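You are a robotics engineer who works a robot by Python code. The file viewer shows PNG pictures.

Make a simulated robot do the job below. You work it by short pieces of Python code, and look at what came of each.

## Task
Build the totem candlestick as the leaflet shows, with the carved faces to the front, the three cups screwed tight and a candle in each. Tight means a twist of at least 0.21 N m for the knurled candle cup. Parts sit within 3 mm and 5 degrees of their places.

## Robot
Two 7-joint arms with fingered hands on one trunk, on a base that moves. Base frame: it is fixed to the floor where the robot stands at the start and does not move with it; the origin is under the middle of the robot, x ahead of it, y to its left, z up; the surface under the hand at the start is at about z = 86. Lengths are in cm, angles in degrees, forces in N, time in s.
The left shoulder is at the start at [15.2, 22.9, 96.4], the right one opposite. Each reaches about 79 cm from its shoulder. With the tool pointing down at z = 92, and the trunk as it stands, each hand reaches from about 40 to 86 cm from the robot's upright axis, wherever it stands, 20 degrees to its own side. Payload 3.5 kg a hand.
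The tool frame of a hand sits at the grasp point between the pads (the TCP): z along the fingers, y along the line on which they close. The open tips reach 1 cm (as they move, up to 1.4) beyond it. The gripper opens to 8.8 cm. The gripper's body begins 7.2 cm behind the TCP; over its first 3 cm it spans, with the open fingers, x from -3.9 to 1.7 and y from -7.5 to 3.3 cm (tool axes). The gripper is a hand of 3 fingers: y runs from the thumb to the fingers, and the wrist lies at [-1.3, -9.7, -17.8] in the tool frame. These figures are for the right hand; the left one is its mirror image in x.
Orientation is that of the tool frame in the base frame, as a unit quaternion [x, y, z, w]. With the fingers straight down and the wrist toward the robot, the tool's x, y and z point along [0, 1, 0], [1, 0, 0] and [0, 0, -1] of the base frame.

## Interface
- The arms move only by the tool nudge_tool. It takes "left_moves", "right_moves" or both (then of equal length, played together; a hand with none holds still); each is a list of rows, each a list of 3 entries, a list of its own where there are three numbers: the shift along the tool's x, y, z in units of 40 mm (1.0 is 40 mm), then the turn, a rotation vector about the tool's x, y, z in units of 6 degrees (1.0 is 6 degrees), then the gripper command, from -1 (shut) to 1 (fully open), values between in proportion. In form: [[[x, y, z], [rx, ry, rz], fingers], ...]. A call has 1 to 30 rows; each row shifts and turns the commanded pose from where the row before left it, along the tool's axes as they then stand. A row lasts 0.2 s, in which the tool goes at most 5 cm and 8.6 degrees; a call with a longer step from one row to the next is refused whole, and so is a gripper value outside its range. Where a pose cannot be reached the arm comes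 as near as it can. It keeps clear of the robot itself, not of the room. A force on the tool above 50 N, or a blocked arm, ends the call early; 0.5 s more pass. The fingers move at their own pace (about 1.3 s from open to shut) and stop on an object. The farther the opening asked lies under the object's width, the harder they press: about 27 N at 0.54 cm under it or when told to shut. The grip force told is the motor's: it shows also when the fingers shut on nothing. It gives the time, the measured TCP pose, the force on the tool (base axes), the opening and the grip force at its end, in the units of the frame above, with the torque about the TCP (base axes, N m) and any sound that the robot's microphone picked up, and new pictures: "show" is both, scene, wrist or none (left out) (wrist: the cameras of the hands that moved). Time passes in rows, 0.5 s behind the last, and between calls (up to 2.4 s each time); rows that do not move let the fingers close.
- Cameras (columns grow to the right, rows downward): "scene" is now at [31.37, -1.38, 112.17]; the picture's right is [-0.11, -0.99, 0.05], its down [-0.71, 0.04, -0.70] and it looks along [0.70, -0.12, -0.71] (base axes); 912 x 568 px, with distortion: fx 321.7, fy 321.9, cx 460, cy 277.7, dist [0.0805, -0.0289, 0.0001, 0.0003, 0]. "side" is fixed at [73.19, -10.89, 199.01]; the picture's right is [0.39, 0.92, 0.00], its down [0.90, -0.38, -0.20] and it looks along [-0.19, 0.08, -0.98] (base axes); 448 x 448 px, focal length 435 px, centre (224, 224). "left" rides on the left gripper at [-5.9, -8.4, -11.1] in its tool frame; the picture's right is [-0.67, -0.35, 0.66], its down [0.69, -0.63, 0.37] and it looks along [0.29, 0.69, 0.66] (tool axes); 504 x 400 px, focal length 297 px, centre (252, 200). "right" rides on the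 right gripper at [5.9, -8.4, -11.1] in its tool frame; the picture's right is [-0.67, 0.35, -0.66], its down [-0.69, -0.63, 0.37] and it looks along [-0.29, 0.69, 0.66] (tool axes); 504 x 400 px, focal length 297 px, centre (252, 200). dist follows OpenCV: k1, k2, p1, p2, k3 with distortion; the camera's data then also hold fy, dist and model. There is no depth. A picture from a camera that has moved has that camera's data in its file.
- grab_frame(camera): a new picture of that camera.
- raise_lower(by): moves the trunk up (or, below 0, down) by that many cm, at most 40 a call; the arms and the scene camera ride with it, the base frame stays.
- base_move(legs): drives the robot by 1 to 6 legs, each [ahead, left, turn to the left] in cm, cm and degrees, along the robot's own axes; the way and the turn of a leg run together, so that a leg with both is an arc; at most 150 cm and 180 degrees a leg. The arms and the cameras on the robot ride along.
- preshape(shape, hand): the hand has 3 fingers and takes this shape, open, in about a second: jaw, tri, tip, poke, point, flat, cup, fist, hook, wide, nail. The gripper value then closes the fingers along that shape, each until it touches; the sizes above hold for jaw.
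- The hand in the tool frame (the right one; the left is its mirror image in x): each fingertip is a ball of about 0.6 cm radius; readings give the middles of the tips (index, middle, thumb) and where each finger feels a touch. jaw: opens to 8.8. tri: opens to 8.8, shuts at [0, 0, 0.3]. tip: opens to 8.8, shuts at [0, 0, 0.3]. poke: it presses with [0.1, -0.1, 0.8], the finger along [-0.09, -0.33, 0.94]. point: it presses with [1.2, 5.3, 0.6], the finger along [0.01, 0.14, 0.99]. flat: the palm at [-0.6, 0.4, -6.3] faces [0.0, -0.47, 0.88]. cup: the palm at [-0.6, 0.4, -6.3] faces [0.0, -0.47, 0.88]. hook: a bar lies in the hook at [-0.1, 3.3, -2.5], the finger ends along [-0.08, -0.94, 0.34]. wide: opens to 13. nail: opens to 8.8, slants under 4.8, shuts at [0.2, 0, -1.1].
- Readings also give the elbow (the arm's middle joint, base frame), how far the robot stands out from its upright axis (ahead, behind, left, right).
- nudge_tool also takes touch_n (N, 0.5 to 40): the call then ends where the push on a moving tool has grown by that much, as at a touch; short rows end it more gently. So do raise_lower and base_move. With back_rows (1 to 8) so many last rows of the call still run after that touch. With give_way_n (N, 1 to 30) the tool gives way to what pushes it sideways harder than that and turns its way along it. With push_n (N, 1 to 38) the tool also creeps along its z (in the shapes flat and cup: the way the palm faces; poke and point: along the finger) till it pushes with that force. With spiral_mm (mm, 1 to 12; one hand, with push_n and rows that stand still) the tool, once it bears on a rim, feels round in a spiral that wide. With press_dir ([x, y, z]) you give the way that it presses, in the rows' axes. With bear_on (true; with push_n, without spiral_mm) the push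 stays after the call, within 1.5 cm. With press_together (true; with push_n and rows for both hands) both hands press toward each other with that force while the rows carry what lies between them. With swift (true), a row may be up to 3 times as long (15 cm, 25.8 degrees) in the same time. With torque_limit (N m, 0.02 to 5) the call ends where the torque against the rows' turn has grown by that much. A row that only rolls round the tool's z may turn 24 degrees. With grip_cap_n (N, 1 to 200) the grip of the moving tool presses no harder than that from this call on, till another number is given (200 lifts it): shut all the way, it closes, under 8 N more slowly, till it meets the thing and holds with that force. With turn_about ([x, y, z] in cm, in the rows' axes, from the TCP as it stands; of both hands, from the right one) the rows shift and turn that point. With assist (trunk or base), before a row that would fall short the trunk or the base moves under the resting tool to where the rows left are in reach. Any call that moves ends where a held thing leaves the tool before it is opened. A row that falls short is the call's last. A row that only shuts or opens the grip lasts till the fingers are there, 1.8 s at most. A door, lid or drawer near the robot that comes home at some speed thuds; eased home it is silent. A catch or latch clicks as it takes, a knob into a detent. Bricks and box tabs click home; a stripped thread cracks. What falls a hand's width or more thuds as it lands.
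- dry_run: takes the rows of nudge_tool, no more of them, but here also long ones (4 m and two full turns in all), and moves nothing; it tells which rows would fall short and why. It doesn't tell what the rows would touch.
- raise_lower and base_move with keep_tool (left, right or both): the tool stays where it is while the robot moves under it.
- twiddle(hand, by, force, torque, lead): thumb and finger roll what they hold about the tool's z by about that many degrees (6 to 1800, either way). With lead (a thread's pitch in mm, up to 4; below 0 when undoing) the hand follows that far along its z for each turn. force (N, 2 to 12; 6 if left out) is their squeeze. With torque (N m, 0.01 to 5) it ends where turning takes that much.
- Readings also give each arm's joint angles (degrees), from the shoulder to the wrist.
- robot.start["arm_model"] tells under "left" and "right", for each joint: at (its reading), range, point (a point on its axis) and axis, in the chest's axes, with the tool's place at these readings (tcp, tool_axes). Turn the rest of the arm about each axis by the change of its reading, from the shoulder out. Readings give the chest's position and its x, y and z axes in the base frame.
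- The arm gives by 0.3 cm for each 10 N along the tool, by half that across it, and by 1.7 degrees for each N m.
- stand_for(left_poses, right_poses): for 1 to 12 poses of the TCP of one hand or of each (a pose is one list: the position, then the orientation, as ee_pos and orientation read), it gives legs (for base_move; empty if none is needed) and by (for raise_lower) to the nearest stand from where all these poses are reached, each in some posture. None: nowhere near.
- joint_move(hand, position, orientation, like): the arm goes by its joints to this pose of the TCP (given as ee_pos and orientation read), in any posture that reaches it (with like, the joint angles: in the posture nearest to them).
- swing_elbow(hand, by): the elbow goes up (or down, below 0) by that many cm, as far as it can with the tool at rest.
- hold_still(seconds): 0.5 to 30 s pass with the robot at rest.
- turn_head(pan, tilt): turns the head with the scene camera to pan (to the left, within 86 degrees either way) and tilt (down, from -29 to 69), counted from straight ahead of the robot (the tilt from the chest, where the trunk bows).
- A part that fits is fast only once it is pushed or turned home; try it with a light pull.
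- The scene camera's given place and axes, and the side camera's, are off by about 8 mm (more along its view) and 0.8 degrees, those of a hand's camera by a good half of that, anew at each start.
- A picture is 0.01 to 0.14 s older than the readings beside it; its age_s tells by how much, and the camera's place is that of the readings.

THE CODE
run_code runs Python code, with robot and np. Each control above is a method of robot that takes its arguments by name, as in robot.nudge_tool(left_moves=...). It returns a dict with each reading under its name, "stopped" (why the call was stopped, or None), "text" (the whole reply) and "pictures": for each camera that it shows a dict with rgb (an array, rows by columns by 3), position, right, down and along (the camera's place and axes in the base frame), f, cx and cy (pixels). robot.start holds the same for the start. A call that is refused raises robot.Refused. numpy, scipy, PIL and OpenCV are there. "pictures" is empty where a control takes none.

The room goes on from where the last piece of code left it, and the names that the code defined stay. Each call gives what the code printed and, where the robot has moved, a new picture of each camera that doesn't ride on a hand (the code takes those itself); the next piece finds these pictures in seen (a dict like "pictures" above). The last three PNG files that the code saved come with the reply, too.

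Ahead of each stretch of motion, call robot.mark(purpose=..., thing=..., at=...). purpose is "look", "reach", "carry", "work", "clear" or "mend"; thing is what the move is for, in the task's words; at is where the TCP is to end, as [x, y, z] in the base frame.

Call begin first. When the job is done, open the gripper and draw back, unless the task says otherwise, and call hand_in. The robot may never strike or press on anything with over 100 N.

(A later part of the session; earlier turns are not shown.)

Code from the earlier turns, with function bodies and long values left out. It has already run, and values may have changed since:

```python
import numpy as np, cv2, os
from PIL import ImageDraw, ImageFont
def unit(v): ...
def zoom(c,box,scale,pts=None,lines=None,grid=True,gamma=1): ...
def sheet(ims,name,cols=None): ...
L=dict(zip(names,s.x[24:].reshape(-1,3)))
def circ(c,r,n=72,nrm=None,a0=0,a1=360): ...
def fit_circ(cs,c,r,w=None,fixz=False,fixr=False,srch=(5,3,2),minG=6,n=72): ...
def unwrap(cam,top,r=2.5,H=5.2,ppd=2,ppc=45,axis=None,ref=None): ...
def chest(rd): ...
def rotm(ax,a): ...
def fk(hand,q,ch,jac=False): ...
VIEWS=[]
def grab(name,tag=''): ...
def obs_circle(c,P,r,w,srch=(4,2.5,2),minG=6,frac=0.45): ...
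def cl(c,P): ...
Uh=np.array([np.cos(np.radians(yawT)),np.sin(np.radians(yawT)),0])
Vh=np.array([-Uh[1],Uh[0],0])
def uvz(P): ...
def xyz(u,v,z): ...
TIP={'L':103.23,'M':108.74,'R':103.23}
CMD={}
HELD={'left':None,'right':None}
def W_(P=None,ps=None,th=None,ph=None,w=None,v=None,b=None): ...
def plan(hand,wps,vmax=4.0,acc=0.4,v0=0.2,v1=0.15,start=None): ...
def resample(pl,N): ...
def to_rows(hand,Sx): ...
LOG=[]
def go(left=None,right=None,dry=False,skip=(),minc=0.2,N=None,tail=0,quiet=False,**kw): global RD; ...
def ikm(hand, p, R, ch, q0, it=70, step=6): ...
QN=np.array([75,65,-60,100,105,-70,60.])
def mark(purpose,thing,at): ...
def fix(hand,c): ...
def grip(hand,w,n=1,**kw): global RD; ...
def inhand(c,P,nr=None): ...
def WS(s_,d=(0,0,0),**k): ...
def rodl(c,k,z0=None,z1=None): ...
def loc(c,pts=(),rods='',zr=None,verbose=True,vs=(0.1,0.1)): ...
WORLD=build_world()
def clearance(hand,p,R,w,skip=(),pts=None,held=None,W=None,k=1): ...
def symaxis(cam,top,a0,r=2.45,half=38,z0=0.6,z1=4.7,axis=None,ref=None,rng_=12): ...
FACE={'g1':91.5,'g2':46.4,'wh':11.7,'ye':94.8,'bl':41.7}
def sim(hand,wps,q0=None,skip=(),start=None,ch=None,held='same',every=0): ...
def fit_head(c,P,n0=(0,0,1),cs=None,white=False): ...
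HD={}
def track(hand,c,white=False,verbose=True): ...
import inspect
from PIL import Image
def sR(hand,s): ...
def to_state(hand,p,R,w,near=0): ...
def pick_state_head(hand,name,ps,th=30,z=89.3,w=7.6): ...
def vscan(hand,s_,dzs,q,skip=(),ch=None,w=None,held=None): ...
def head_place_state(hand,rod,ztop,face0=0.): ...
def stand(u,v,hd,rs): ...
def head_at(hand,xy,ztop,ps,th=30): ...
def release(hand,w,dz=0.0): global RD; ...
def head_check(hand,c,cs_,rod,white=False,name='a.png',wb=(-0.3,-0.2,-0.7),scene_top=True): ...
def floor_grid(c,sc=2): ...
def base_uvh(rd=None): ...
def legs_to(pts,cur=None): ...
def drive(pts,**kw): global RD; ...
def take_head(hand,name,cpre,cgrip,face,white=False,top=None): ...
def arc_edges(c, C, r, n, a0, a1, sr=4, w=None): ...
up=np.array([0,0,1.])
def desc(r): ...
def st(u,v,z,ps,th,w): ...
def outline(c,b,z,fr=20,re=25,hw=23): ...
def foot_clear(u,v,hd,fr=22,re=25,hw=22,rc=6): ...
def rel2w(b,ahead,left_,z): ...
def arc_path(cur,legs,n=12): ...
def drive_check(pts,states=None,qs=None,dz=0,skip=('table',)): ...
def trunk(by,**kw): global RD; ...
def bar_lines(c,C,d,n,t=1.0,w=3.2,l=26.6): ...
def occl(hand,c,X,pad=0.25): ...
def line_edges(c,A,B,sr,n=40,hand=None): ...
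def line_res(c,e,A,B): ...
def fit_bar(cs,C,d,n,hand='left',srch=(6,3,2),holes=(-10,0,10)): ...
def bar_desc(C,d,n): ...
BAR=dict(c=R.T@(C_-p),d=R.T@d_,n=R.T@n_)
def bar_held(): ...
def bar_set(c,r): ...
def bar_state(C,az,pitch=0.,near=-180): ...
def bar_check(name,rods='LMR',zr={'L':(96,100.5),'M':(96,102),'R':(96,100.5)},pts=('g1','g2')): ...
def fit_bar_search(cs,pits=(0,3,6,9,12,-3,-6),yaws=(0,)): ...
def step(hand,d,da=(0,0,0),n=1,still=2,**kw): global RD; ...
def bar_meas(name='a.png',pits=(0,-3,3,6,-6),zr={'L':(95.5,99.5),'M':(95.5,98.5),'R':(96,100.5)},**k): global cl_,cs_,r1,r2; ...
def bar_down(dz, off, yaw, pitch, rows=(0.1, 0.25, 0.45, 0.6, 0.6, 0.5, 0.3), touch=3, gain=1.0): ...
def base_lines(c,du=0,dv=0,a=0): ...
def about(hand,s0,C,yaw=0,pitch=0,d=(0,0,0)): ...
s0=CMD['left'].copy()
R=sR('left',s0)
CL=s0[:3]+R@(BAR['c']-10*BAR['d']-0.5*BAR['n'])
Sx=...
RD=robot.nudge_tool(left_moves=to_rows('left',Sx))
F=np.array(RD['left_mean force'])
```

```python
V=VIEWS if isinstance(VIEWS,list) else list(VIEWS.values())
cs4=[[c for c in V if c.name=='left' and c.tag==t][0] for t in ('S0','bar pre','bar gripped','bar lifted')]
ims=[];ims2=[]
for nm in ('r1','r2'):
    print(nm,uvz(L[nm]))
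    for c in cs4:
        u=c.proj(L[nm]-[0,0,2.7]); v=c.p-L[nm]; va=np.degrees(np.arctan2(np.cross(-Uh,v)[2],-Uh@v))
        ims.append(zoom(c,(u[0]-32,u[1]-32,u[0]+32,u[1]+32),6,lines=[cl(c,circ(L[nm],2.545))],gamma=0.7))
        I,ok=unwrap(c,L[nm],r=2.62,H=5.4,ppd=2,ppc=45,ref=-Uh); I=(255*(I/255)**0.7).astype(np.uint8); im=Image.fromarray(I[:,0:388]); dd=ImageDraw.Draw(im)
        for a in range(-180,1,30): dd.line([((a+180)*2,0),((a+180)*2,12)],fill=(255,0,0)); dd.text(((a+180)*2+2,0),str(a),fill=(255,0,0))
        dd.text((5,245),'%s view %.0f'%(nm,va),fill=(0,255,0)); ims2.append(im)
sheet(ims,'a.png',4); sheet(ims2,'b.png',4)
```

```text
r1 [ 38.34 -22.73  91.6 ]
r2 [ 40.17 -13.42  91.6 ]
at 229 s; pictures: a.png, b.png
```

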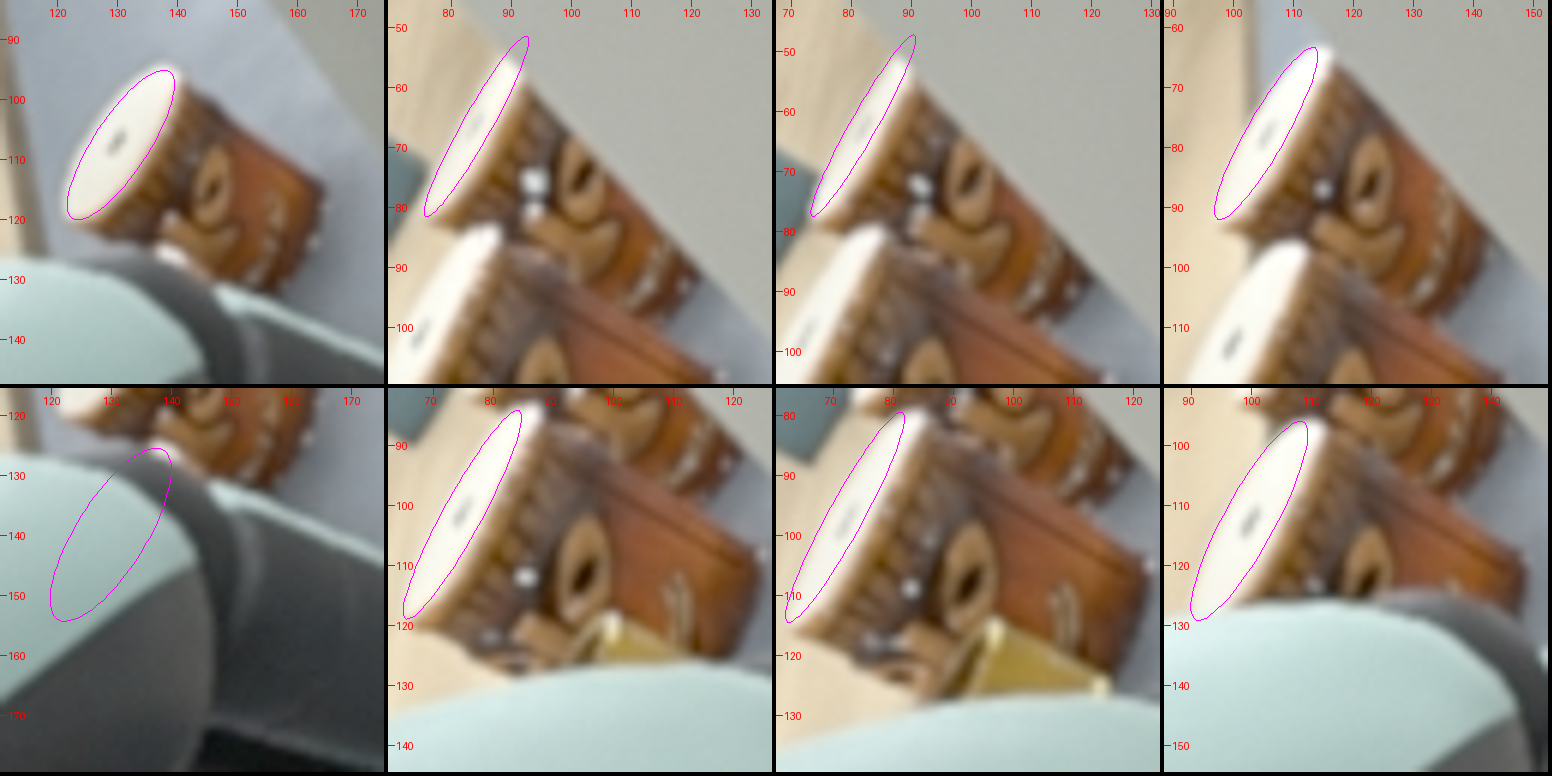

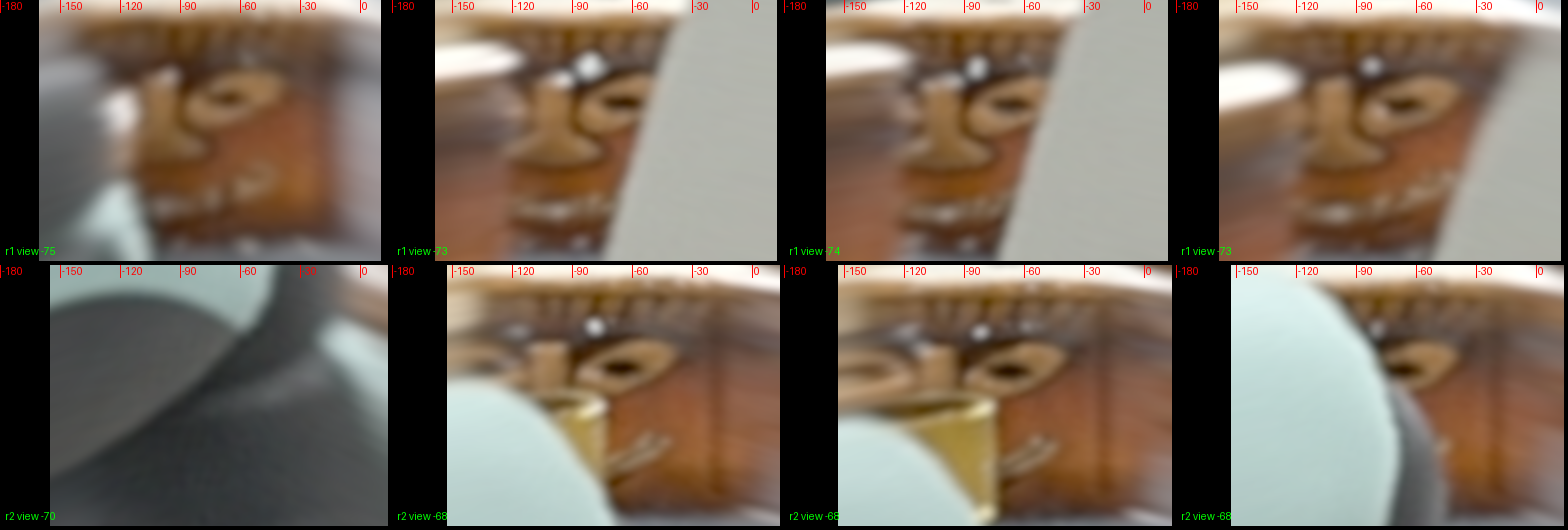

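```python
WORLD['bar']=('box',np.r_[L['rodM'][:2],95.45],np.array([1.6,13.45,0.5]),np.array([Uh,Vh,up]).T); _hb=HELD['left']; HELD['left']=None
def cell(hand,s_,ch,skip,w=None):
    R=sR(hand,s_); o=[]
    sh=fk(hand,np.array(QN,float),ch)[2][1]; wr=s_[:3]+R@np.array([-1.3 if hand=='right' else 1.3,-9.7,-17.8]); dist=np.linalg.norm(wr-sh)
    if dist>58.7: return 'far%.0f'%dist+' '*13
    for q0 in (QN,[90,70,-75,120,70,-70,130],[70,60,-60,90,140,-70,0]):
        q,e,pts,mg=ikm(hand,s_[:3],R,ch,np.array(q0,float),it=40)
        if e<0.15: 
            c=clearance(hand,s_[:3],R,w or s_[6],skip,pts,None); return 'd%2.0f %4d %4.1f%-5s'%(dist,q[5],c[0],c[1][:5])+' '
    return 'X'+' '*17
print('picks: r2@-30, r2@-40, r1@-30, r1@-40, r1@-50, d3@-60, c3@-60')
for S_ in ((20,58,-90,12),(20,58,-90,9),(20,58,-90,6),(26,58,-90,12),(26,58,-90,9),(15,60,-97,12),(15,60,-97,9),(22,60,-98,12)):
    ch=stand(*S_); print('%-18s'%str(S_),foot_clear(*S_[:3]),*[cell('left',head_at('left',L[nm],91.6,ps),ch,('table',nm),7.2) for nm,ps in (('r2',-30),('r2',-40),('r1',-30),('r1',-40),('r1',-50))])
print('places: R@-111 hi, lo, R@-121 hi, lo, L@-121 hi, lo')
for S_ in ((-20,58,-90,12),(-20,58,-90,9),(-14,58,-90,12),(-20,60,-98,12),(-20,60,-98,9),(-25,60,-102,10),(-8,59,-88,22),(-14,58,-90,20)):
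    ch=stand(*S_); print('%-18s'%str(S_),foot_clear(*S_[:3]),*[cell('left',head_at('left',L['rod'+rod],zt,ps),ch,('table','bar','rod'+rod,'h'+rod)) for rod,ps in (('R',-111),('R',-121),('L',-121)) for zt in (109.2,101.4)])
HELD['left']=_hb
```

```text
picks: r2@-30, r2@-40, r1@-30, r1@-40, r1@-50, d3@-60, c3@-60
(20, 58, -90, 12)  4.0 d49 -109  1.5strut  d48 -100  2.0c3     d58  -73  1.9strut  d58  -67  2.8r2     d58  -58  2.4r2    
(20, 58, -90, 9)   4.0 d47 -118  1.5strut  d47 -110  2.0c3     d57  -89  1.9strut  d56  -80  2.8r2     d56  -69  2.4r2    
(20, 58, -90, 6)   4.0 d46 -127 -0.1d3     d45 -119  2.0c3     d55 -100  1.9strut  d55  -91  2.8r2     d54  -79  2.4r2    
(26, 58, -90, 12)  4.0 d50 -111  1.5strut  d49 -103  2.0c3     far60              d59  -64  2.8r2     d58  -58  2.4r2    
(26, 58, -90, 9)   4.0 d48 -120  1.5strut  d47 -113  2.0c3     d58  -86  1.9strut  d57  -80  2.8r2     d57  -70  2.4r2    
(15, 60, -97, 12)  4.2 d48 -106  1.5strut  d47  -97  2.0c3     d57  -79  1.9strut  d57  -70  2.8r2     d57  -60  2.4r2    
(15, 60, -97, 9)   4.2 d46 -116  1.5strut  d46 -106  2.0c3     d55  -91  1.9strut  d55  -82  2.8r2     d55  -71  2.4r2    
(22, 60, -98, 12)  3.9 d48 -111  1.5strut  d47 -104  2.0c3     d57  -83  1.9strut  d57  -75  2.8r2     d56  -65  2.4r2    
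places: R@-111 hi, lo, R@-121 hi, lo, L@-121 hi, lo
(-20, 58, -90, 12) 4.0 d55 -106  5.3leaf   d54  -97  1.7leaf   d58 -114  6.3rodM   d56 -107  3.6leaf   d39 -102  4.5rodM   d37  -94  4.2rodM  
(-20, 58, -90, 9)  4.0 d55 -110  3.9leaf   d53 -101  0.3leaf   d57 -118  6.1leaf   d55 -110  1.7leaf   d39 -104  4.5rodM   d36  -96  4.2rodM  
(-14, 58, -90, 12) 4.0 d55 -100  2.5leaf   d53  -90 -0.7leaf   d57 -108  4.6leaf   d56 -100  0.8leaf   d38  -95  4.5rodM   d36  -86  3.8leaf  
(-20, 60, -98, 12) 3.9 d54 -108  5.0leaf   d53 -100  1.6leaf   d57 -116  6.3rodM   d56 -109  3.3leaf   d38 -103  4.5rodM   d36  -95  4.2rodM  
(-20, 60, -98, 9)  3.9 d54 -112  3.7leaf   d52 -104  0.3leaf   d56 -120  5.7leaf   d55 -112  1.6leaf   d38 -108  4.5rodM   d36  -97  4.2rodM  
(-25, 60, -102, 10) 3.0 d54 -116  5.8rodM   d53 -108  2.7leaf   d57 -124  6.3rodM   d55 -117  4.1leaf   d39  -77  4.5rodM   d37  -62  4.2rodM  
(-8, 59, -88, 22)  4.7 far60              far61              far63              far63              d43  -78  4.5rodM   d43  -65  4.2rodM  
(-14, 58, -90, 20) 4.0 d57  -87  5.8rodM   d57  -78  4.2rodM   far60              far60              d40  -88  4.5rodM   d40  -77  4.2rodM
at 229 s; pictures: none, as the robot has not moved
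```

```python
_hb=HELD['left']; HELD['left']=None
s1=CMD['left'].copy(); s1[6]=5.0
wL=[W_(s1[:3]+[0,0,14],v=2.5,b=4),W_(xyz(6,4,117),ps=-150,th=5,b=5),W_(xyz(15,1,118),ps=-50,th=30,ph=0,w=7.2)]
q,s_=sim('left',wL,start=s1,skip=('table','bar'))
Sx=resample(plan('left',wL,start=s1),26); print(robot.dry_run(left_moves=to_rows('left',Sx))['text'])
drive_check([(17,58.5,-91)],{'left':s_,'right':CMD['right']},{'left':q})
HELD['left']=_hb
```

```text
left 24 [(1.3, 'hM', 20, 0), (1.5, 'rodM', 31, 0), (2.9, 'hL', 10, 0), (4.4, 'rodL', 17, 2)] ik 0.0 margin 34 j6 [  67.   51.  -23.  102.   85. -122.  129.] elbow [ 33.  31. 115.]
every row is in reach
left fingertips at the last pose, as now bent (base frame): [[66.0, -6.2, 118.2], [67.2, -5.7, 117.4], [64.8, -2.5, 118.0]]
legs [[1.1, 25.4, -2.7]] foot 4.2
  left [(3.8, 'leaf', 20, 5), (13.3, 'strut3', 0, 4)] ends [ 37.65  -0.95 118.  ]
  right [(20.9, 'rodL', 20, 12), (20.9, 'rodM', 10, 12)] ends [-10.34  18.37 122.02]
at 229 s; pictures: scene, side
```

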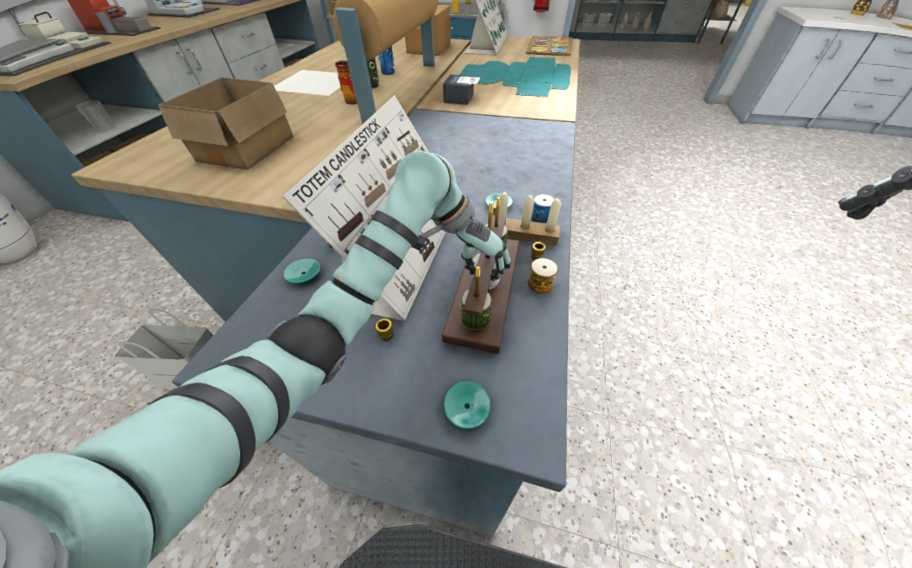

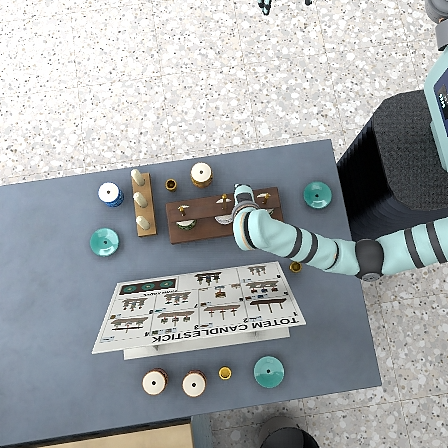

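```python
mark('clear','cross bar',xyz(0,4,112))
release('left',5.0)
s1=CMD['left'].copy()
wL=[W_(s1[:3]+[0,0,14],v=2.5,b=4),W_(xyz(7,4,117),ps=-150,th=5,b=5),W_(xyz(18,1,118.5),ps=-45,th=30,ph=0,w=7.2)]
mark('reach','red head',L['r2']-[0,0,2])
go(left=wL,skip=('table','bar'),grip_cap_n=12)
drive_check([(17,58.5,-91)])
drive([(17,58.5,-91)])
s_=CMD['left']; ch=stand(*base_uvh(),12); print(vscan('left',s_,(-3,-6,-10),np.array(RD['left_joint angles']),('table',),ch=ch)[0]); print(vscan('right',CMD['right'],(-10,),np.array(RD['right_joint angles']),('table',),ch=ch)[0])
```

```text
left released t 230.1 None w 5.09 F [-0.8, 0.4, -0.5] []
left rows 24 clear [(1.3, 'hM', 20, 0), (1.5, 'rodM', 31, 1), (6.4, 'leaf', 44, 9)] ik 0.01 q [  66.   54.  -23.  101.   86. -123.  132.]
left t 235.4 uvz [ 17.98   0.98 118.64] ang [-45.36  30.02  -0.36] w 7.31 gf 0.0 dev [-0.02 -0.01  0.14 -0.36  0.02 -0.36] F [0.2, 0.0, -0.7] T [0.0, 0.01, 0.02] q [67.2, 55.5, -24.0, 102.2, 87.2, -121.6, 132.7]
   left joints allow a turn about the tool's z of : [170.0, -30.0]
legs [[1.1, 25.4, -2.7]] foot 4.2
  left [(4.2, 'leaf', 20, 4), (13.8, 'strut3', 0, 3)] ends [ 40.65  -1.1  118.5 ]
  right [(20.9, 'rodL', 20, 12), (20.9, 'rodM', 10, 12)] ends [-10.34  18.36 122.02]
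t 237.3 stop None base [ 16.59  58.73 -90.93] stands out [63.5, 26.1, 50.2, 59.8]
left [ 40.35  -1.04 118.77] [-47.8   29.74  -0.47   7.2 ] [67.0, 55.6, -23.9, 102.2, 87.1, -121.5, 132.5]
right [-10.69  18.13 121.75] [-88.05  29.83   0.05   7.6 ] [70.3, 110.5, -42.0, 123.3, 133.7, -61.4, 62.1]
e0.0 mg27(j6) q[73, 60, -21, 109, 96, -130, 141] elb[60, 26, 106] [(7.3, 'strut3', 0), (7.8, 'leaf', 0), (17.5, 'r2', 20)]
e0.0 mg17(j4) q[74, 123, -39, 127, 143, -57, 55] elb[-34, 53, 122] [(13.0, 'rodL', 10), (16.3, 'rodM', 10), (17.3, 'bar', 20)]
at 237 s; pictures: scene, side
```

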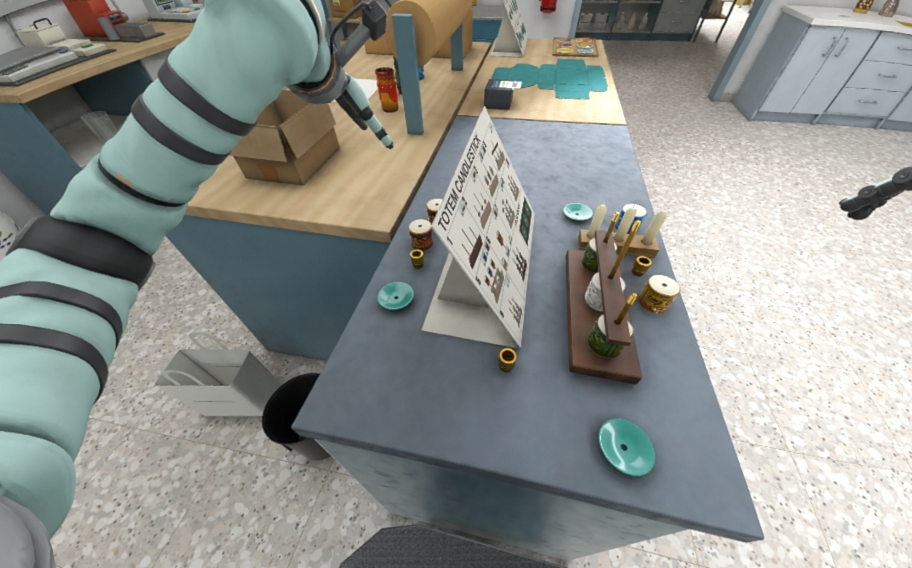

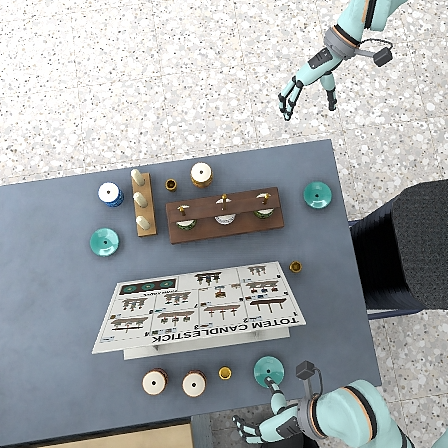

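```python
trunk(-10)
cs_=grab('scene','S1'); loc(cs_,('ye','d1','d2','d3'),'',None)
for k in ('r2','r1'):
    P_,n_,e,n=fit_head(cs_,L[k]); print(k,uvz(cs_.onz(cs_.proj(P_),91.6)),e,n,uvz(L[k]))
sp=pick_state_head('left','r2',-33,w=7.2)
wL=[W_(sp[:3]+[0,0,9]+1.0*Uh,ps=-35,b=3),WS(sp,(0,0,5),w=7.2,v=2)]
q,s_=sim('left',wL,skip=('table',)); sim('left',[WS(sp)],q0=q,start=s_,skip=('table','r2'))
Sx=np.r_[resample(plan('left',wL),12),[sp]]; d=robot.dry_run(left_moves=to_rows('left',Sx))['text']; print(d)
if 'every row is in reach' in d:
    go(left=wL,skip=('table',),minc=1.0,tail=1)
    cl_=grab('left','r2 hover'); cs_=grab('scene','r2 hover')
    Image.fromarray(cl_.rgb).resize((1008,800),Image.LANCZOS).save('c.png')
```

```text
t 239.1 None [-17.4, 28.1]
left [ 40.73  -0.92 108.74] [-47.65  29.89  -0.52   7.2 ] [82.6, 74.4, -40.6, 111.3, 95.2, -109.1, 139.2]
right [-10.19  18.31 112.03] [-87.98  29.62  -0.11   7.6 ] [62.8, 127.2, -30.9, 127.8, 146.9, -52.2, 50.1]
scene S1 dv [-0.13 -0.03 -0.09  0.09  0.08 -0.07] n 10 rms 0.7
r2 [ 40.11 -13.34  91.6 ] 0.13 116 [ 40.17 -13.42  91.6 ]
r1 [ 38.13 -22.94  91.6 ] 0.36 32 [ 38.34 -22.73  91.6 ]
  left 7 [(2.2, 'r2', 20, 7), (3.3, 'leaf', 35, 5), (4.0, 'strut3', 37, 7)] ik 0.0 margin 32 j7 [ 78.  51. -51.  81.  65. -97. 140.] elbow [ 55.  23. 105.]
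  left 3 [(2.2, 'strut3', 37, 3), (2.3, 'c3', 4, 3), (4.0, 'foot', 0, 3), (4.1, 'leaf', 35, 0)] ik 0.0 margin 31 j7 [ 74.  49. -53.  79.  60. -91. 141.] elbow [ 55.  23. 103.]
every row is in reach
left fingertips at the last pose, as now bent (base frame): [[89.1, -27.9, 89.4], [90.0, -26.9, 88.8], [83.7, -21.4, 89.3]]
left rows 8 clear [(2.2, 'r2', 20, 7), (3.3, 'leaf', 35, 5), (7.3, 'strut3', 0, 1)] ik 0.01 q [ 78.  51. -51.  81.  65. -97. 140.]
left t 241.2 uvz [ 40.13 -13.37  94.47] ang [-33.39  30.02   0.22] w 7.32 gf 0.0 dev [-0.09 -0.   -0.18 -0.39  0.02  0.22] F [0.8, -0.3, 0.2] T [-0.03, -0.01, 0.01] q [77.6, 51.4, -50.1, 81.9, 65.8, -97.1, 140.1]
   left joints allow a turn about the tool's z of : [70.0, -40.0]
at 241 s; pictures: scene, side, c.png
```

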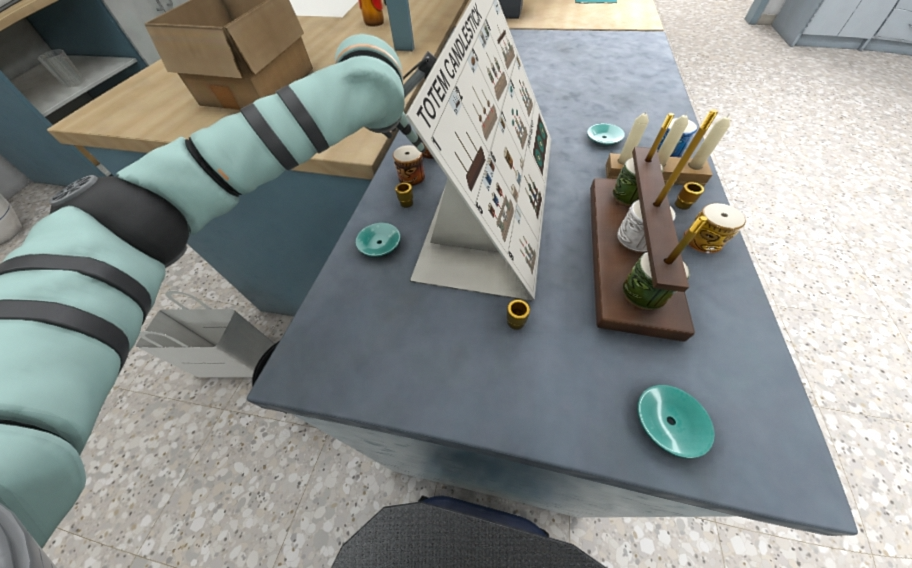

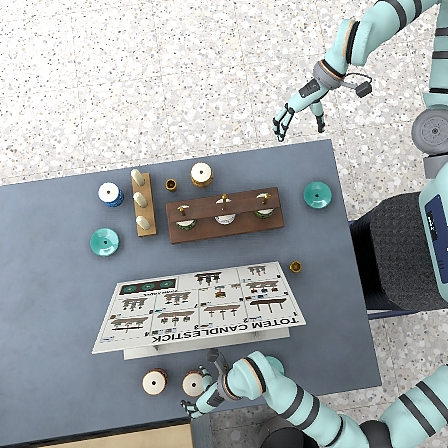

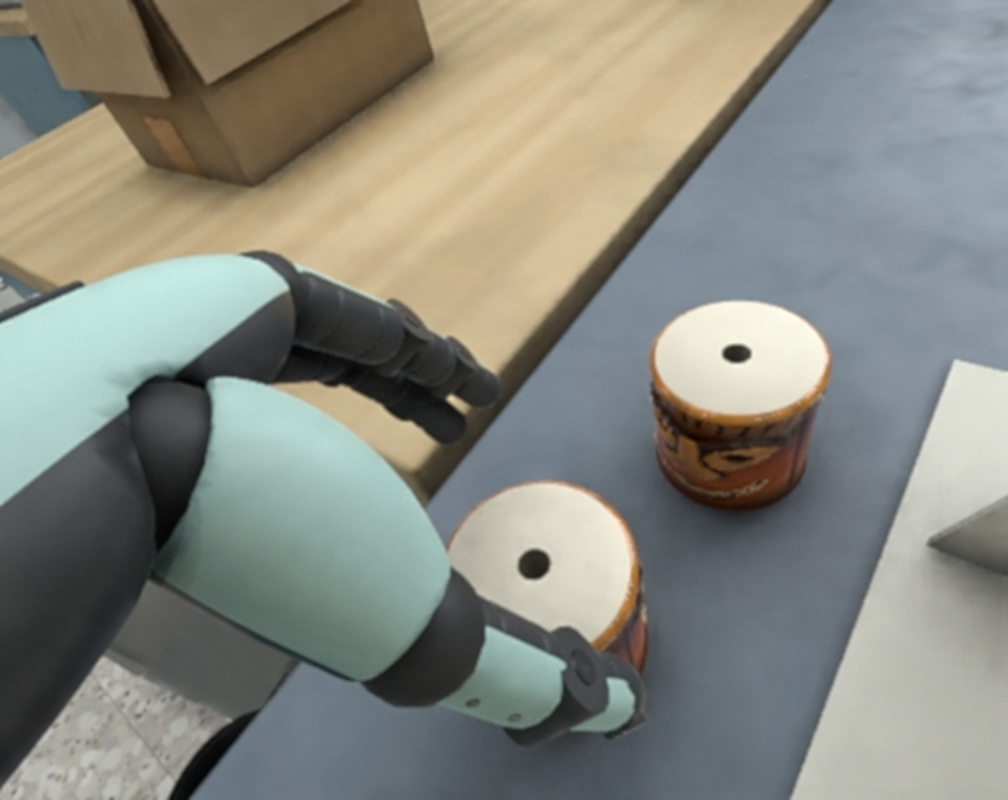

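```python
loc(cs_,('ye','d1','d2','d3'),'',None)
for k in ('r2','r1'):
    P_,n_,e,n=fit_head(cl_,L[k]); print(k,uvz(P_),uvz(cl_.onz(cl_.proj(P_),91.6)),e,n,uvz(L[k]))
P_=fit_head(cs_,L['r2'])[0]; r2s=cs_.onz(cs_.proj(P_),91.6); print('scene r2',uvz(r2s))
V=VIEWS if isinstance(VIEWS,list) else list(VIEWS.values())
cS1=[c for c in V if c.name=='scene' and c.tag=='S1'][0]
for k,views in (('r2',[cS1,cs_]+cs4[1:3]),('r1',[cl_,cs4[0],cs4[3]])):
    for c in views:
        top=c.onz(c.proj(fit_head(c,L[k])[0]),91.6)
        print(k,c.name,c.tag,[(float(a[0]),float(a[1]),a[2]) for a in (symaxis(c,top,-99,r=2.7,half=30),symaxis(c,top,-9,r=2.58,half=20))])
top=cl_.onz(cl_.proj(fit_head(cl_,L['r1'])[0]),91.6); ims=[]
for c,t in ((cl_,top),(cs_,r2s),(cS1,cS1.onz(cS1.proj(fit_head(cS1,L['r2'])[0]),91.6))):
    I,ok=unwrap(c,t,r=2.62,H=5.4,ppd=3,ppc=70,ref=-Uh); I=(255*(I/255)**0.6).astype(np.uint8); im=Image.fromarray(I[:,0:630]); dd=ImageDraw.Draw(im)
    for a in range(-180,31,10): dd.line([((a+180)*3,0),((a+180)*3,12)],fill=(255,0,0)); dd.text(((a+180)*3+2,12),str(a) if a%30==0 else '',fill=(255,0,0))
    ims.append(im)
sheet(ims,'a.png')
```

```text
scene r2 hover dv [-0.12  0.06 -0.05  0.05  0.1  -0.07] n 9 rms 0.7
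r2 [ 40.18 -13.43  91.61] [ 40.19 -13.44  91.6 ] 0.11 79 [ 40.17 -13.42  91.6 ]
r1 [ 38.38 -22.64  91.65] [ 38.39 -22.69  91.6 ] 0.12 115 [ 38.34 -22.73  91.6 ]
scene r2 [ 40.13 -13.32  91.6 ]
r2 scene S1 [(-101.4, 0.58, 'view -67'), (-17.7, 0.72, 'view -67')]
r2 scene r2 hover [(-100.4, 0.54, 'view -67'), (-16.4, 0.67, 'view -67')]
r2 left bar pre [(-102.0, 0.51, 'view -68'), (-20.4, 0.69, 'view -68')]
r2 left bar gripped [(-100.7, 0.35, 'view -68'), (-20.6, 0.6, 'view -68')]
r1 left r2 hover [(-98.8, 0.64, 'view -72'), (-16.3, 0.75, 'view -72')]
r1 left S0 [(-98.9, 0.44, 'view -75'), (1.8, 0.98, 'view -75')]
r1 left bar lifted [(-100.1, 0.36, 'view -73'), (9.7, 0.9, 'view -73')]
at 241 s; pictures: a.png
```

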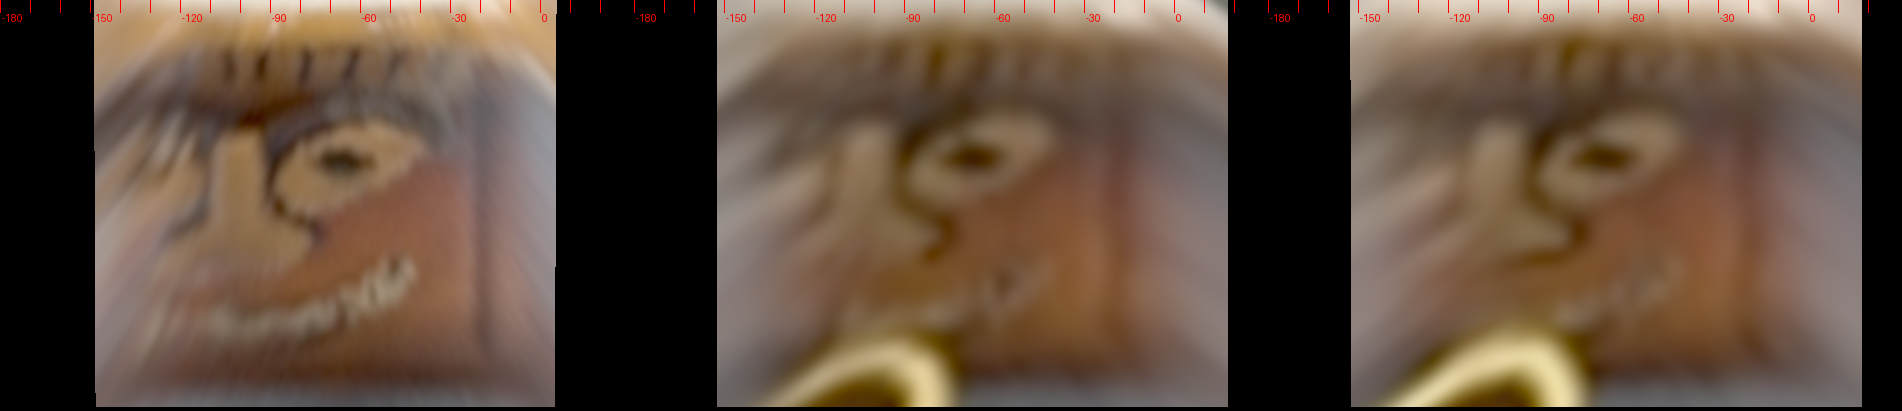

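```python
FACE.update(r2=79.5,r1=81.0); L['r2']=xyz(40.19,-13.44,91.6); L['r1']=xyz(38.39,-22.69,91.6)
def pick_head(hand,name,ps,c,w=7.2,white=False,skip=()):
    fix(hand,c); sp=pick_state_head(hand,name,ps,w=w)
    mark('reach',{'r':'red','b':'blue','y':'yellow'}[name[0]]+' head',sp[:3])
    go(**{hand:[WS(sp,(0,0,2.6),w=w,b=1.2,v=1.5),WS(sp,v=1)]},skip=(name,'table')+tuple(skip),tail=1)
    c1=grab(hand,name+' pre'); P_=c1.onz(c1.proj(fit_head(c1,L[name])[0]),91.6); it=inhand(c1,P_-[0,0,2.3])[0]; print(uvz(P_),'in tool',it)
    if np.linalg.norm(it-[0.1 if hand=='left' else -0.1,0,0.35])>0.5: print('OFF'); return c1
    grip(hand,0,n=2,grip_cap_n=12)
    c2=grab(hand,name+' gripped'); take_head(hand,name,c1,c2,FACE[name],white); return c2
cl_=pick_head('left','r2',-33,cl_)
sheet([zoom(cl_,(100,60,504,400),2.2)],'b.png')
s0=CMD['left'].copy()
wL=[W_(s0[:3]+[0,0,8]+0.8*Uh,v=2,b=4),W_(xyz(42,-8,110),ps=-55,b=6),W_(xyz(40,0,119.5),ps=-95)]
q,s_=sim('left',wL,skip=('table',))
drive_check([(-23,58.5,-91)],{'left':s_,'right':CMD['right']},{'left':q})
```

```text
left fix [-0.23  0.   -0.2  -0.36  0.02  0.33]
left rows 6 clear [(2.2, 'strut3', 37, 5)] ik 0.02 q [ 74.  49. -53.  79.  59. -91. 140.]
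left t 242.5 uvz [ 40.37 -13.25  89.76] ang [-32.9   30.21  -0.2 ] w 7.32 gf 0.1 dev [ 0.16  0.08  0.11  0.1   0.21 -0.2 ] F [0.5, 0.0, 0.4] T [0.01, 0.01, 0.02] q [74.0, 50.6, -53.0, 81.7, 60.1, -91.8, 142.0]
   left joints allow a turn about the tool's z of : [150.0, -40.0]
[ 40.24 -13.39  91.6 ] in tool [0.12 0.11 0.53]
left t 244.2 stop: None pos [86.95, -24.28, 89.76] w 4.94 gf 12.3 F [-0.3, -0.2, 0.0] tips [[-0.47, 3.11, 0.37], [0.9, 3.03, 0.31], [0.03, -3.18, 0.33]]
   left_mean force : [-0.12, 0.02, -0.28]
   left_touch : [[-0.42, 2.7, 0.3], [0.84, 2.7, 0.41], [-0.02, -2.69, 0.33]]
   right_mean force : [0.09, -0.03, 0.08]
r2 top [ 40.12 -13.32  91.62] fit 0.14 85 spin in grip (np.float64(1.0), 0.9, 13361) hand yaw -0.03
  left 14 [(2.2, 'strut3', 37, 0), (2.6, 'c3', 5, 0), (3.5, 'leaf', 35, 4), (4.0, 'r1', 61, 0)] ik 0.0 margin 31 j7 [  90.   70.  -28.   82.  126. -104.   75.] elbow [ 61.  28. 115.]
legs [[0.9, -39.6, -0.1]] foot 4.2
  left [(3.0, 'leaf', 109, 3), (7.6, 'rodM', 110, 11), (12.0, 'strut3', 107, 6)] ends [  0.36  -0.26 119.5 ]
  right [(12.9, 'rodL', 10, 0), (16.2, 'rodM', 10, 0), (28.4, 'ye', 20, 5)] ends [-49.81  18.11 112.03]
at 244 s; pictures: scene, side, b.png
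```

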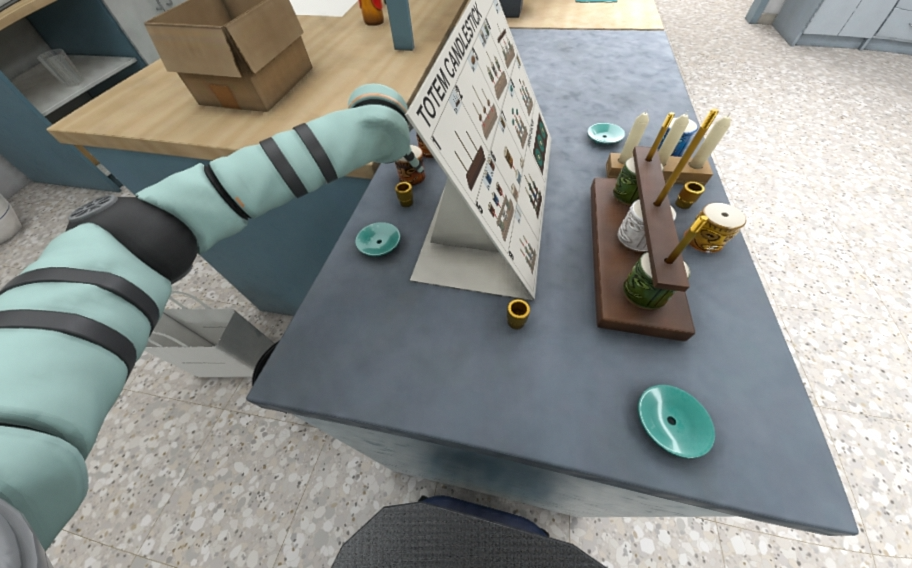

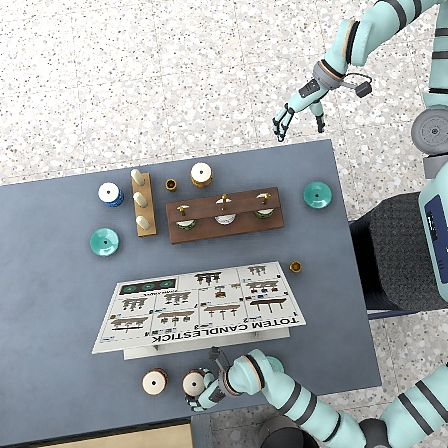

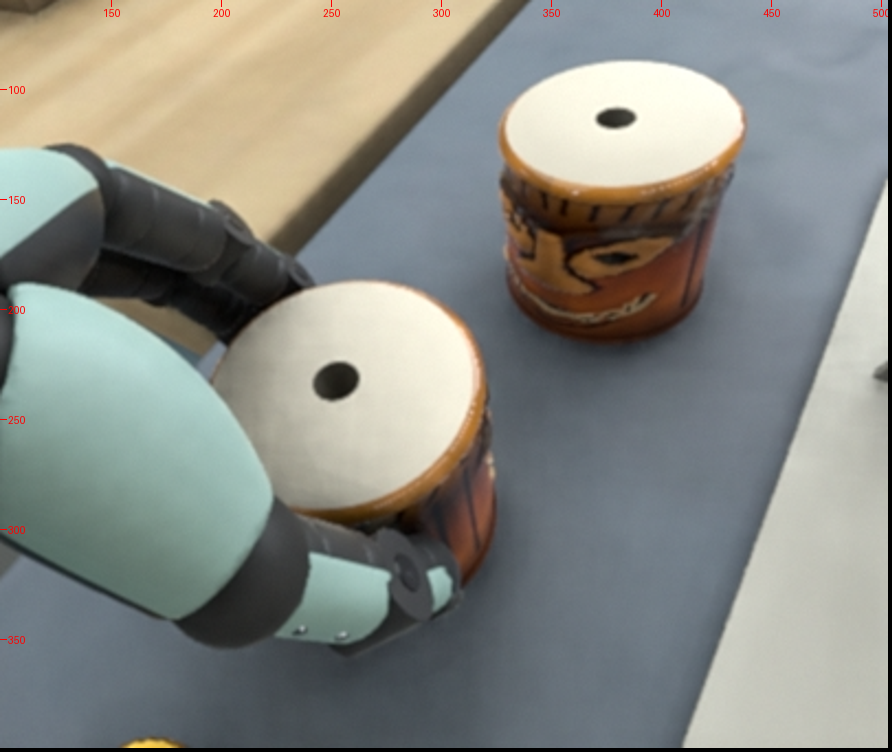

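```python
def moved(s_,b1,b0=None):
    b0=base_uvh() if b0 is None else b0; Q=rotm([0,0,1],np.radians(b1[2]-b0[2])); s=s_.copy(); s[:3]=Q@(s_[:3]-xyz(b0[0],b0[1],0))+xyz(b1[0],b1[1],0); s[3]+=b1[2]-b0[2]; return s
def chest_moved(b1):
    b0=base_uvh(); Q=rotm([0,0,1],np.radians(b1[2]-b0[2])); c,A=chest(RD); return Q@(c-xyz(b0[0],b0[1],0))+xyz(b1[0],b1[1],0),Q@A
HD['left']['ps_place']=-113
sl=head_place_state('left','R',TIP['R']+5.45+0.8); print(uvz(sl[:3]),sl[3:])
for b1 in ((-18,58.5,-91),(-21,58.5,-91),(-24,58.5,-91),(-21,59.5,-96)):
    s2=moved(s_,b1); ch=chest_moved(b1); print(b1,foot_clear(*b1))
    q2,s3=sim('left',[W_(xyz(1,-10,113),ps=sl[3],b=3),WS(sl)],q0=q,start=s2,ch=ch,skip=('table',))
    sim('left',[W_(sl[:3]+[0,0,-7.8])],q0=q2,start=s3,ch=ch,skip=('table','bar'),held=None)
```

```text
[  0.15 -10.06 107.36] [-113.35   30.27   -0.12    0.  ]
(-18, 58.5, -91) 4.2
  left 6 [(1.9, 'rodR', 110, 6), (4.6, 'leaf', 45, 6), (5.6, 'rodM', 108, 3)] ik 0.0 margin 38 j5 [ 88.  46. -27.  51. 118. -99.  37.] elbow [ 17.  21. 110.]
  left 4 [(1.0, 'leaf', 44, 4), (2.1, 'rodR', 0, 2), (3.3, 'hR', 20, 4), (4.2, 'strut3', 41, 3)] ik 0.0 margin 46 j5 [ 78.  45. -26.  57. 113. -91.  32.] elbow [ 18.  22. 105.]
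(-21, 58.5, -91) 4.2
  left 6 [(1.9, 'rodR', 110, 6), (5.3, 'rodM', 108, 2), (6.0, 'leaf', 44, 6)] ik 0.0 margin 38 j5 [  88.   48.  -26.   48.  120. -101.   34.] elbow [ 15.  21. 110.]
  left 4 [(2.1, 'rodR', 0, 2), (2.3, 'leaf', 44, 4), (3.3, 'hR', 20, 4), (6.1, 'rodM', 3, 0)] ik 0.0 margin 44 j5 [ 78.  47. -25.  54. 116. -93.  29.] elbow [ 16.  22. 105.]
(-24, 58.5, -91) 4.2
  left 6 [(1.9, 'rodR', 110, 6), (5.1, 'rodM', 108, 2), (7.5, 'leaf', 44, 6)] ik 0.0 margin 36 j4 [  89.   50.  -25.   44.  122. -103.   30.] elbow [ 13.  21. 111.]
  left 4 [(2.1, 'rodR', 0, 2), (3.3, 'hR', 20, 4), (3.8, 'leaf', 44, 4), (6.1, 'rodM', 3, 0)] ik 0.0 margin 42 j4 [ 78.  49. -24.  50. 118. -95.  25.] elbow [ 14.  22. 106.]
(-21, 59.5, -96) 3.9
  left 6 [(1.9, 'rodR', 110, 6), (5.4, 'rodM', 108, 2), (5.6, 'leaf', 44, 6)] ik 0.0 margin 38 j5 [  84.   55.  -24.   52.  122. -101.   36.] elbow [ 15.  21. 110.]
  left 4 [(1.9, 'leaf', 44, 4), (2.1, 'rodR', 0, 2), (3.3, 'hR', 20, 4), (6.1, 'rodM', 3, 0)] ik 0.0 margin 42 j5 [ 73.  54. -22.  58. 117. -93.  30.] elbow [ 17.  22. 105.]
at 244 s; pictures: none, as the robot has not moved
```

```python
mark('carry','red head',sl[:3])
go(left=wL,skip=('table',),minc=1.0)
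cl_=grab('left','r2 lifted'); track('left',cl_)
drive([(-23,58.5,-91)])
cl_=grab('left','r2 lifted'); track('left',cl_)
sl=head_place_state('left','R',TIP['R']+5.45+0.8); print(uvz(sl[:3]),sl[3:])
wL=[W_(sl[:3]+[0,0,6],ps=sl[3],b=3),WS(sl,v=2)]
sim('left',wL,skip=('table',)); d=robot.dry_run(left_moves=to_rows('left',resample(plan('left',wL),10)))['text']; print(d)
if 'every row is in reach' in d:
    go(left=wL,skip=('table',),minc=1.0,tail=1)
    cl_=grab('left','hov'); cs_=grab('scene','hov')
    Image.fromarray(cl_.rgb).resize((1008,800),Image.LANCZOS).save('c.png')
```

```text
left rows 14 clear [(2.2, 'strut3', 37, 0), (3.5, 'leaf', 35, 4), (4.2, 'r1', 111, 3)] ik 0.01 q [  90.   70.  -28.   82.  126. -104.   75.]
left t 248.3 uvz [ 39.96   0.11 119.56] ang [-94.71  29.7   -0.24] w 4.78 gf 12.0 dev [-0.01  0.11  0.06  0.29 -0.3  -0.24] F [-0.6, -0.4, -0.1] T [-0.01, 0.01, 0.01] q [89.4, 70.6, -27.6, 84.3, 125.4, -103.8, 75.7]
   left_touch : [[-0.47, 2.58, 0.38], [0.72, 2.54, 0.37], [-0.05, -2.86, 0.29]]
   left joints allow a turn about the tool's z of : [80.0, -80.0]
left r2 top [ 39.58   0.09 121.32] tilt uv [ 0.91 -0.2 ] fit 0.13 85 slip [ 0.   -0.06 -0.04] spin (np.float64(0.75), 0.78, 12940) face 19.4
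t 251.2 stop None base [-22.78  57.72 -90.73] stands out [63.7, 26.1, 52.4, 57.3]
left [  0.9   -0.19 119.45] [-94.36  29.68  -0.15   0.  ] [89.4, 70.7, -27.6, 84.4, 125.4, -103.8, 75.8]
right [-49.39  17.5  111.8 ] [-87.7   29.72   0.06   7.6 ] [62.7, 127.0, -31.1, 127.8, 146.6, -52.0, 50.1]
   left_touch : [[-0.4, 2.6, 0.31], [0.79, 2.48, 0.34], [-0.08, -2.78, 0.4]]
left r2 top [  0.66  -0.04 121.42] tilt uv [ 0.26 -1.  ] fit 0.13 77 slip [ 0.01 -0.08 -0.07] spin (np.float64(2.75), 0.67, 12739) face 21.8
[  0.08 -10.16 107.32] [-116.11   29.43   -1.09    0.  ]
  left 7 [(1.8, 'rodR', 108, 7), (5.3, 'rodM', 108, 2), (7.1, 'leaf', 44, 7)] ik 0.0 margin 36 j4 [  89.   48.  -25.   44.  122. -103.   28.] elbow [ 13.  21. 111.]
every row is in reach
left fingertips at the last pose, as now bent (base frame): [[46.4, -13.5, 107.4], [47.4, -14.1, 106.8], [50.7, -9.0, 107.1]]
left rows 8 clear [(1.8, 'rodR', 108, 7), (5.3, 'rodM', 108, 2)] ik 0.01 q [  89.   48.  -25.   44.  122. -103.   28.]
left t 253.2 uvz [  0.14 -10.24 107.28] ang [-116.03   29.07   -1.16] w 4.78 gf 11.9 dev [ 0.04 -0.09 -0.04  0.08 -0.36 -0.07] F [0.1, 0.0, -0.7] T [-0.01, 0.02, 0.0] q [88.3, 48.4, -24.7, 46.2, 122.1, -103.0, 29.5]
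   left_touch : [[-0.43, 2.57, 0.3], [0.76, 2.49, 0.4], [0.02, -2.84, 0.29]]
   left joints allow a turn about the tool's z of : [20.0, -80.0]
at 253 s; pictures: scene, side, c.png
```

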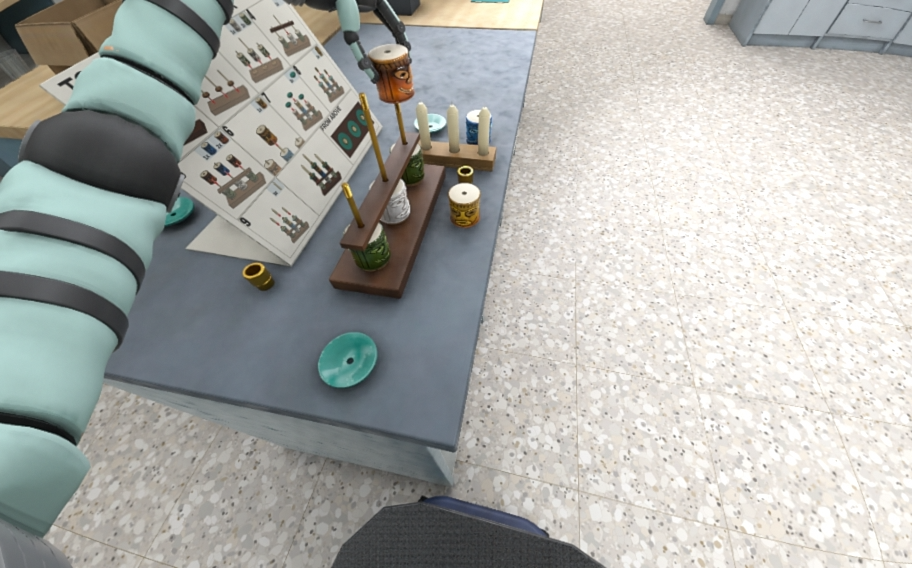

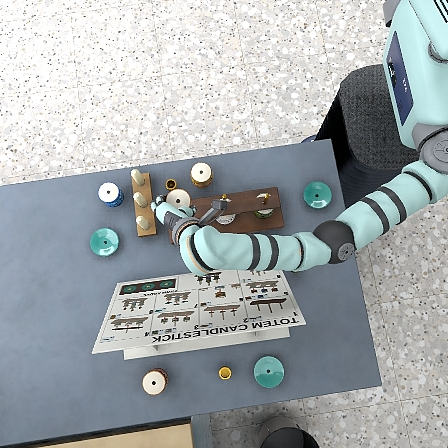

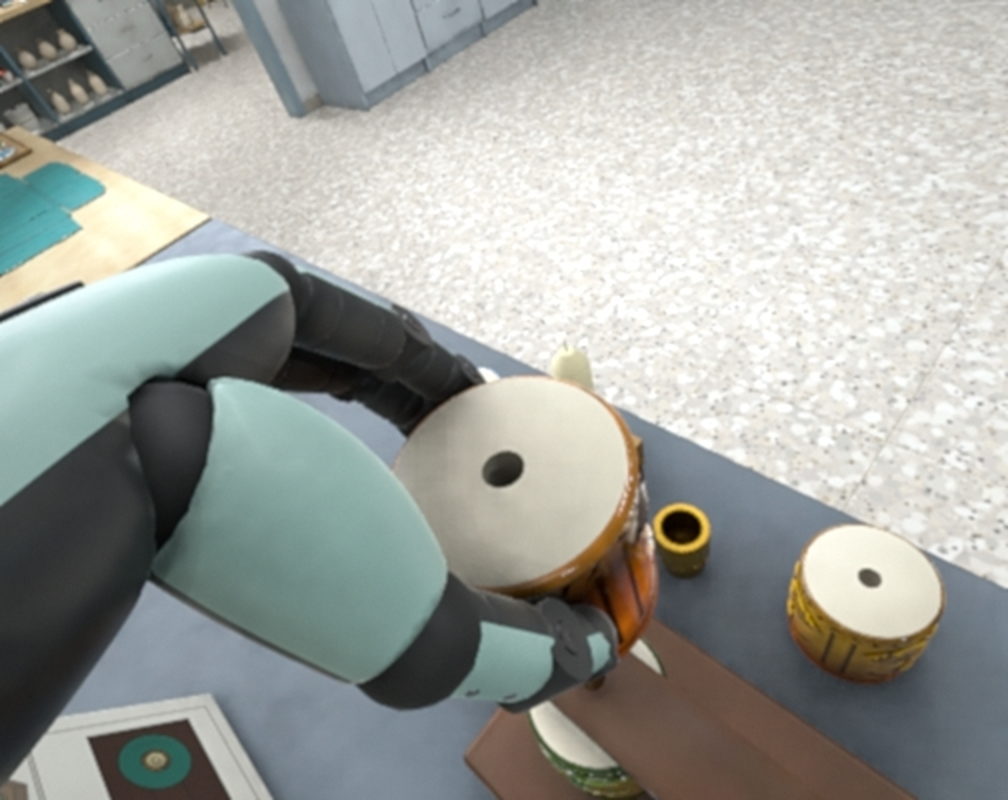

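```python
loc(cs_,('ye','d1','d2'),'LMR',{'L':(96.5,100.5),'M':(96.5,105),'R':(96.5,100.5)})
loc(cl_,('ye',),'')
Cc,rc,e,E=fit_circ([cl_],L['c1'],1.42,(0.4,0.4,-0.4)) if False else (None,)*4
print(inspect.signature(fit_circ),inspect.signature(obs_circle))
z=obs_circle(cl_,L['c1'],1.42,(0.5,0.4,-0.5)); print('c1',z and (z[0]-cl_.proj(L['c1']),z[1]))
P2,C,fa=head_check('left',cl_,cs_,'R',wb=None)
cd=grab('side','hov'); u=cd.proj(P2)
print('side lines scene',symaxis(cs_,P2,-90,r=2.58,half=25),'wrist',symaxis(cl_,P2,-90,r=2.58,half=16))
uR=cl_.proj(np.r_[L['rodR'][:2],95.95])
sheet([zoom(cl_,(uR[0]-40,uR[1]-40,uR[0]+40,uR[1]+40),8,lines=rodl(cl_,'R',95.95)+[cl(cl_,circ(np.r_[L['rodR'][:2],95.95],0.45))],gamma=0.5),zoom(cd,(u[0]-20,u[1]-20,u[0]+20,u[1]+20),16,lines=[cl(cd,circ(P2,2.545)),cl(cd,circ(P2,0.45))])],'b.png')
```

```text
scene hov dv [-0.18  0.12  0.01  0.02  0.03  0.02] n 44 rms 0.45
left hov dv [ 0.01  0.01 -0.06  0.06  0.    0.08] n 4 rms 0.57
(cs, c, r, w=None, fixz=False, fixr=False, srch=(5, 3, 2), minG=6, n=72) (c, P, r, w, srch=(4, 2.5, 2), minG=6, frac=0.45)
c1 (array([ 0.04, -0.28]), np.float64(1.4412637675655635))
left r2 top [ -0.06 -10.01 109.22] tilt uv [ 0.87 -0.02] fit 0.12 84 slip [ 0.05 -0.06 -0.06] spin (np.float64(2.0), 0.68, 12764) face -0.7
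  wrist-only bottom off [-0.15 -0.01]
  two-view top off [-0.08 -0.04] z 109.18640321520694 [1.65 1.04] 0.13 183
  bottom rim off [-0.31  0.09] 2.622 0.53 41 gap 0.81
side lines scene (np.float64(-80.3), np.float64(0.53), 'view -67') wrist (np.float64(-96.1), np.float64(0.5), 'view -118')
at 253 s; pictures: a.png, b.png
```

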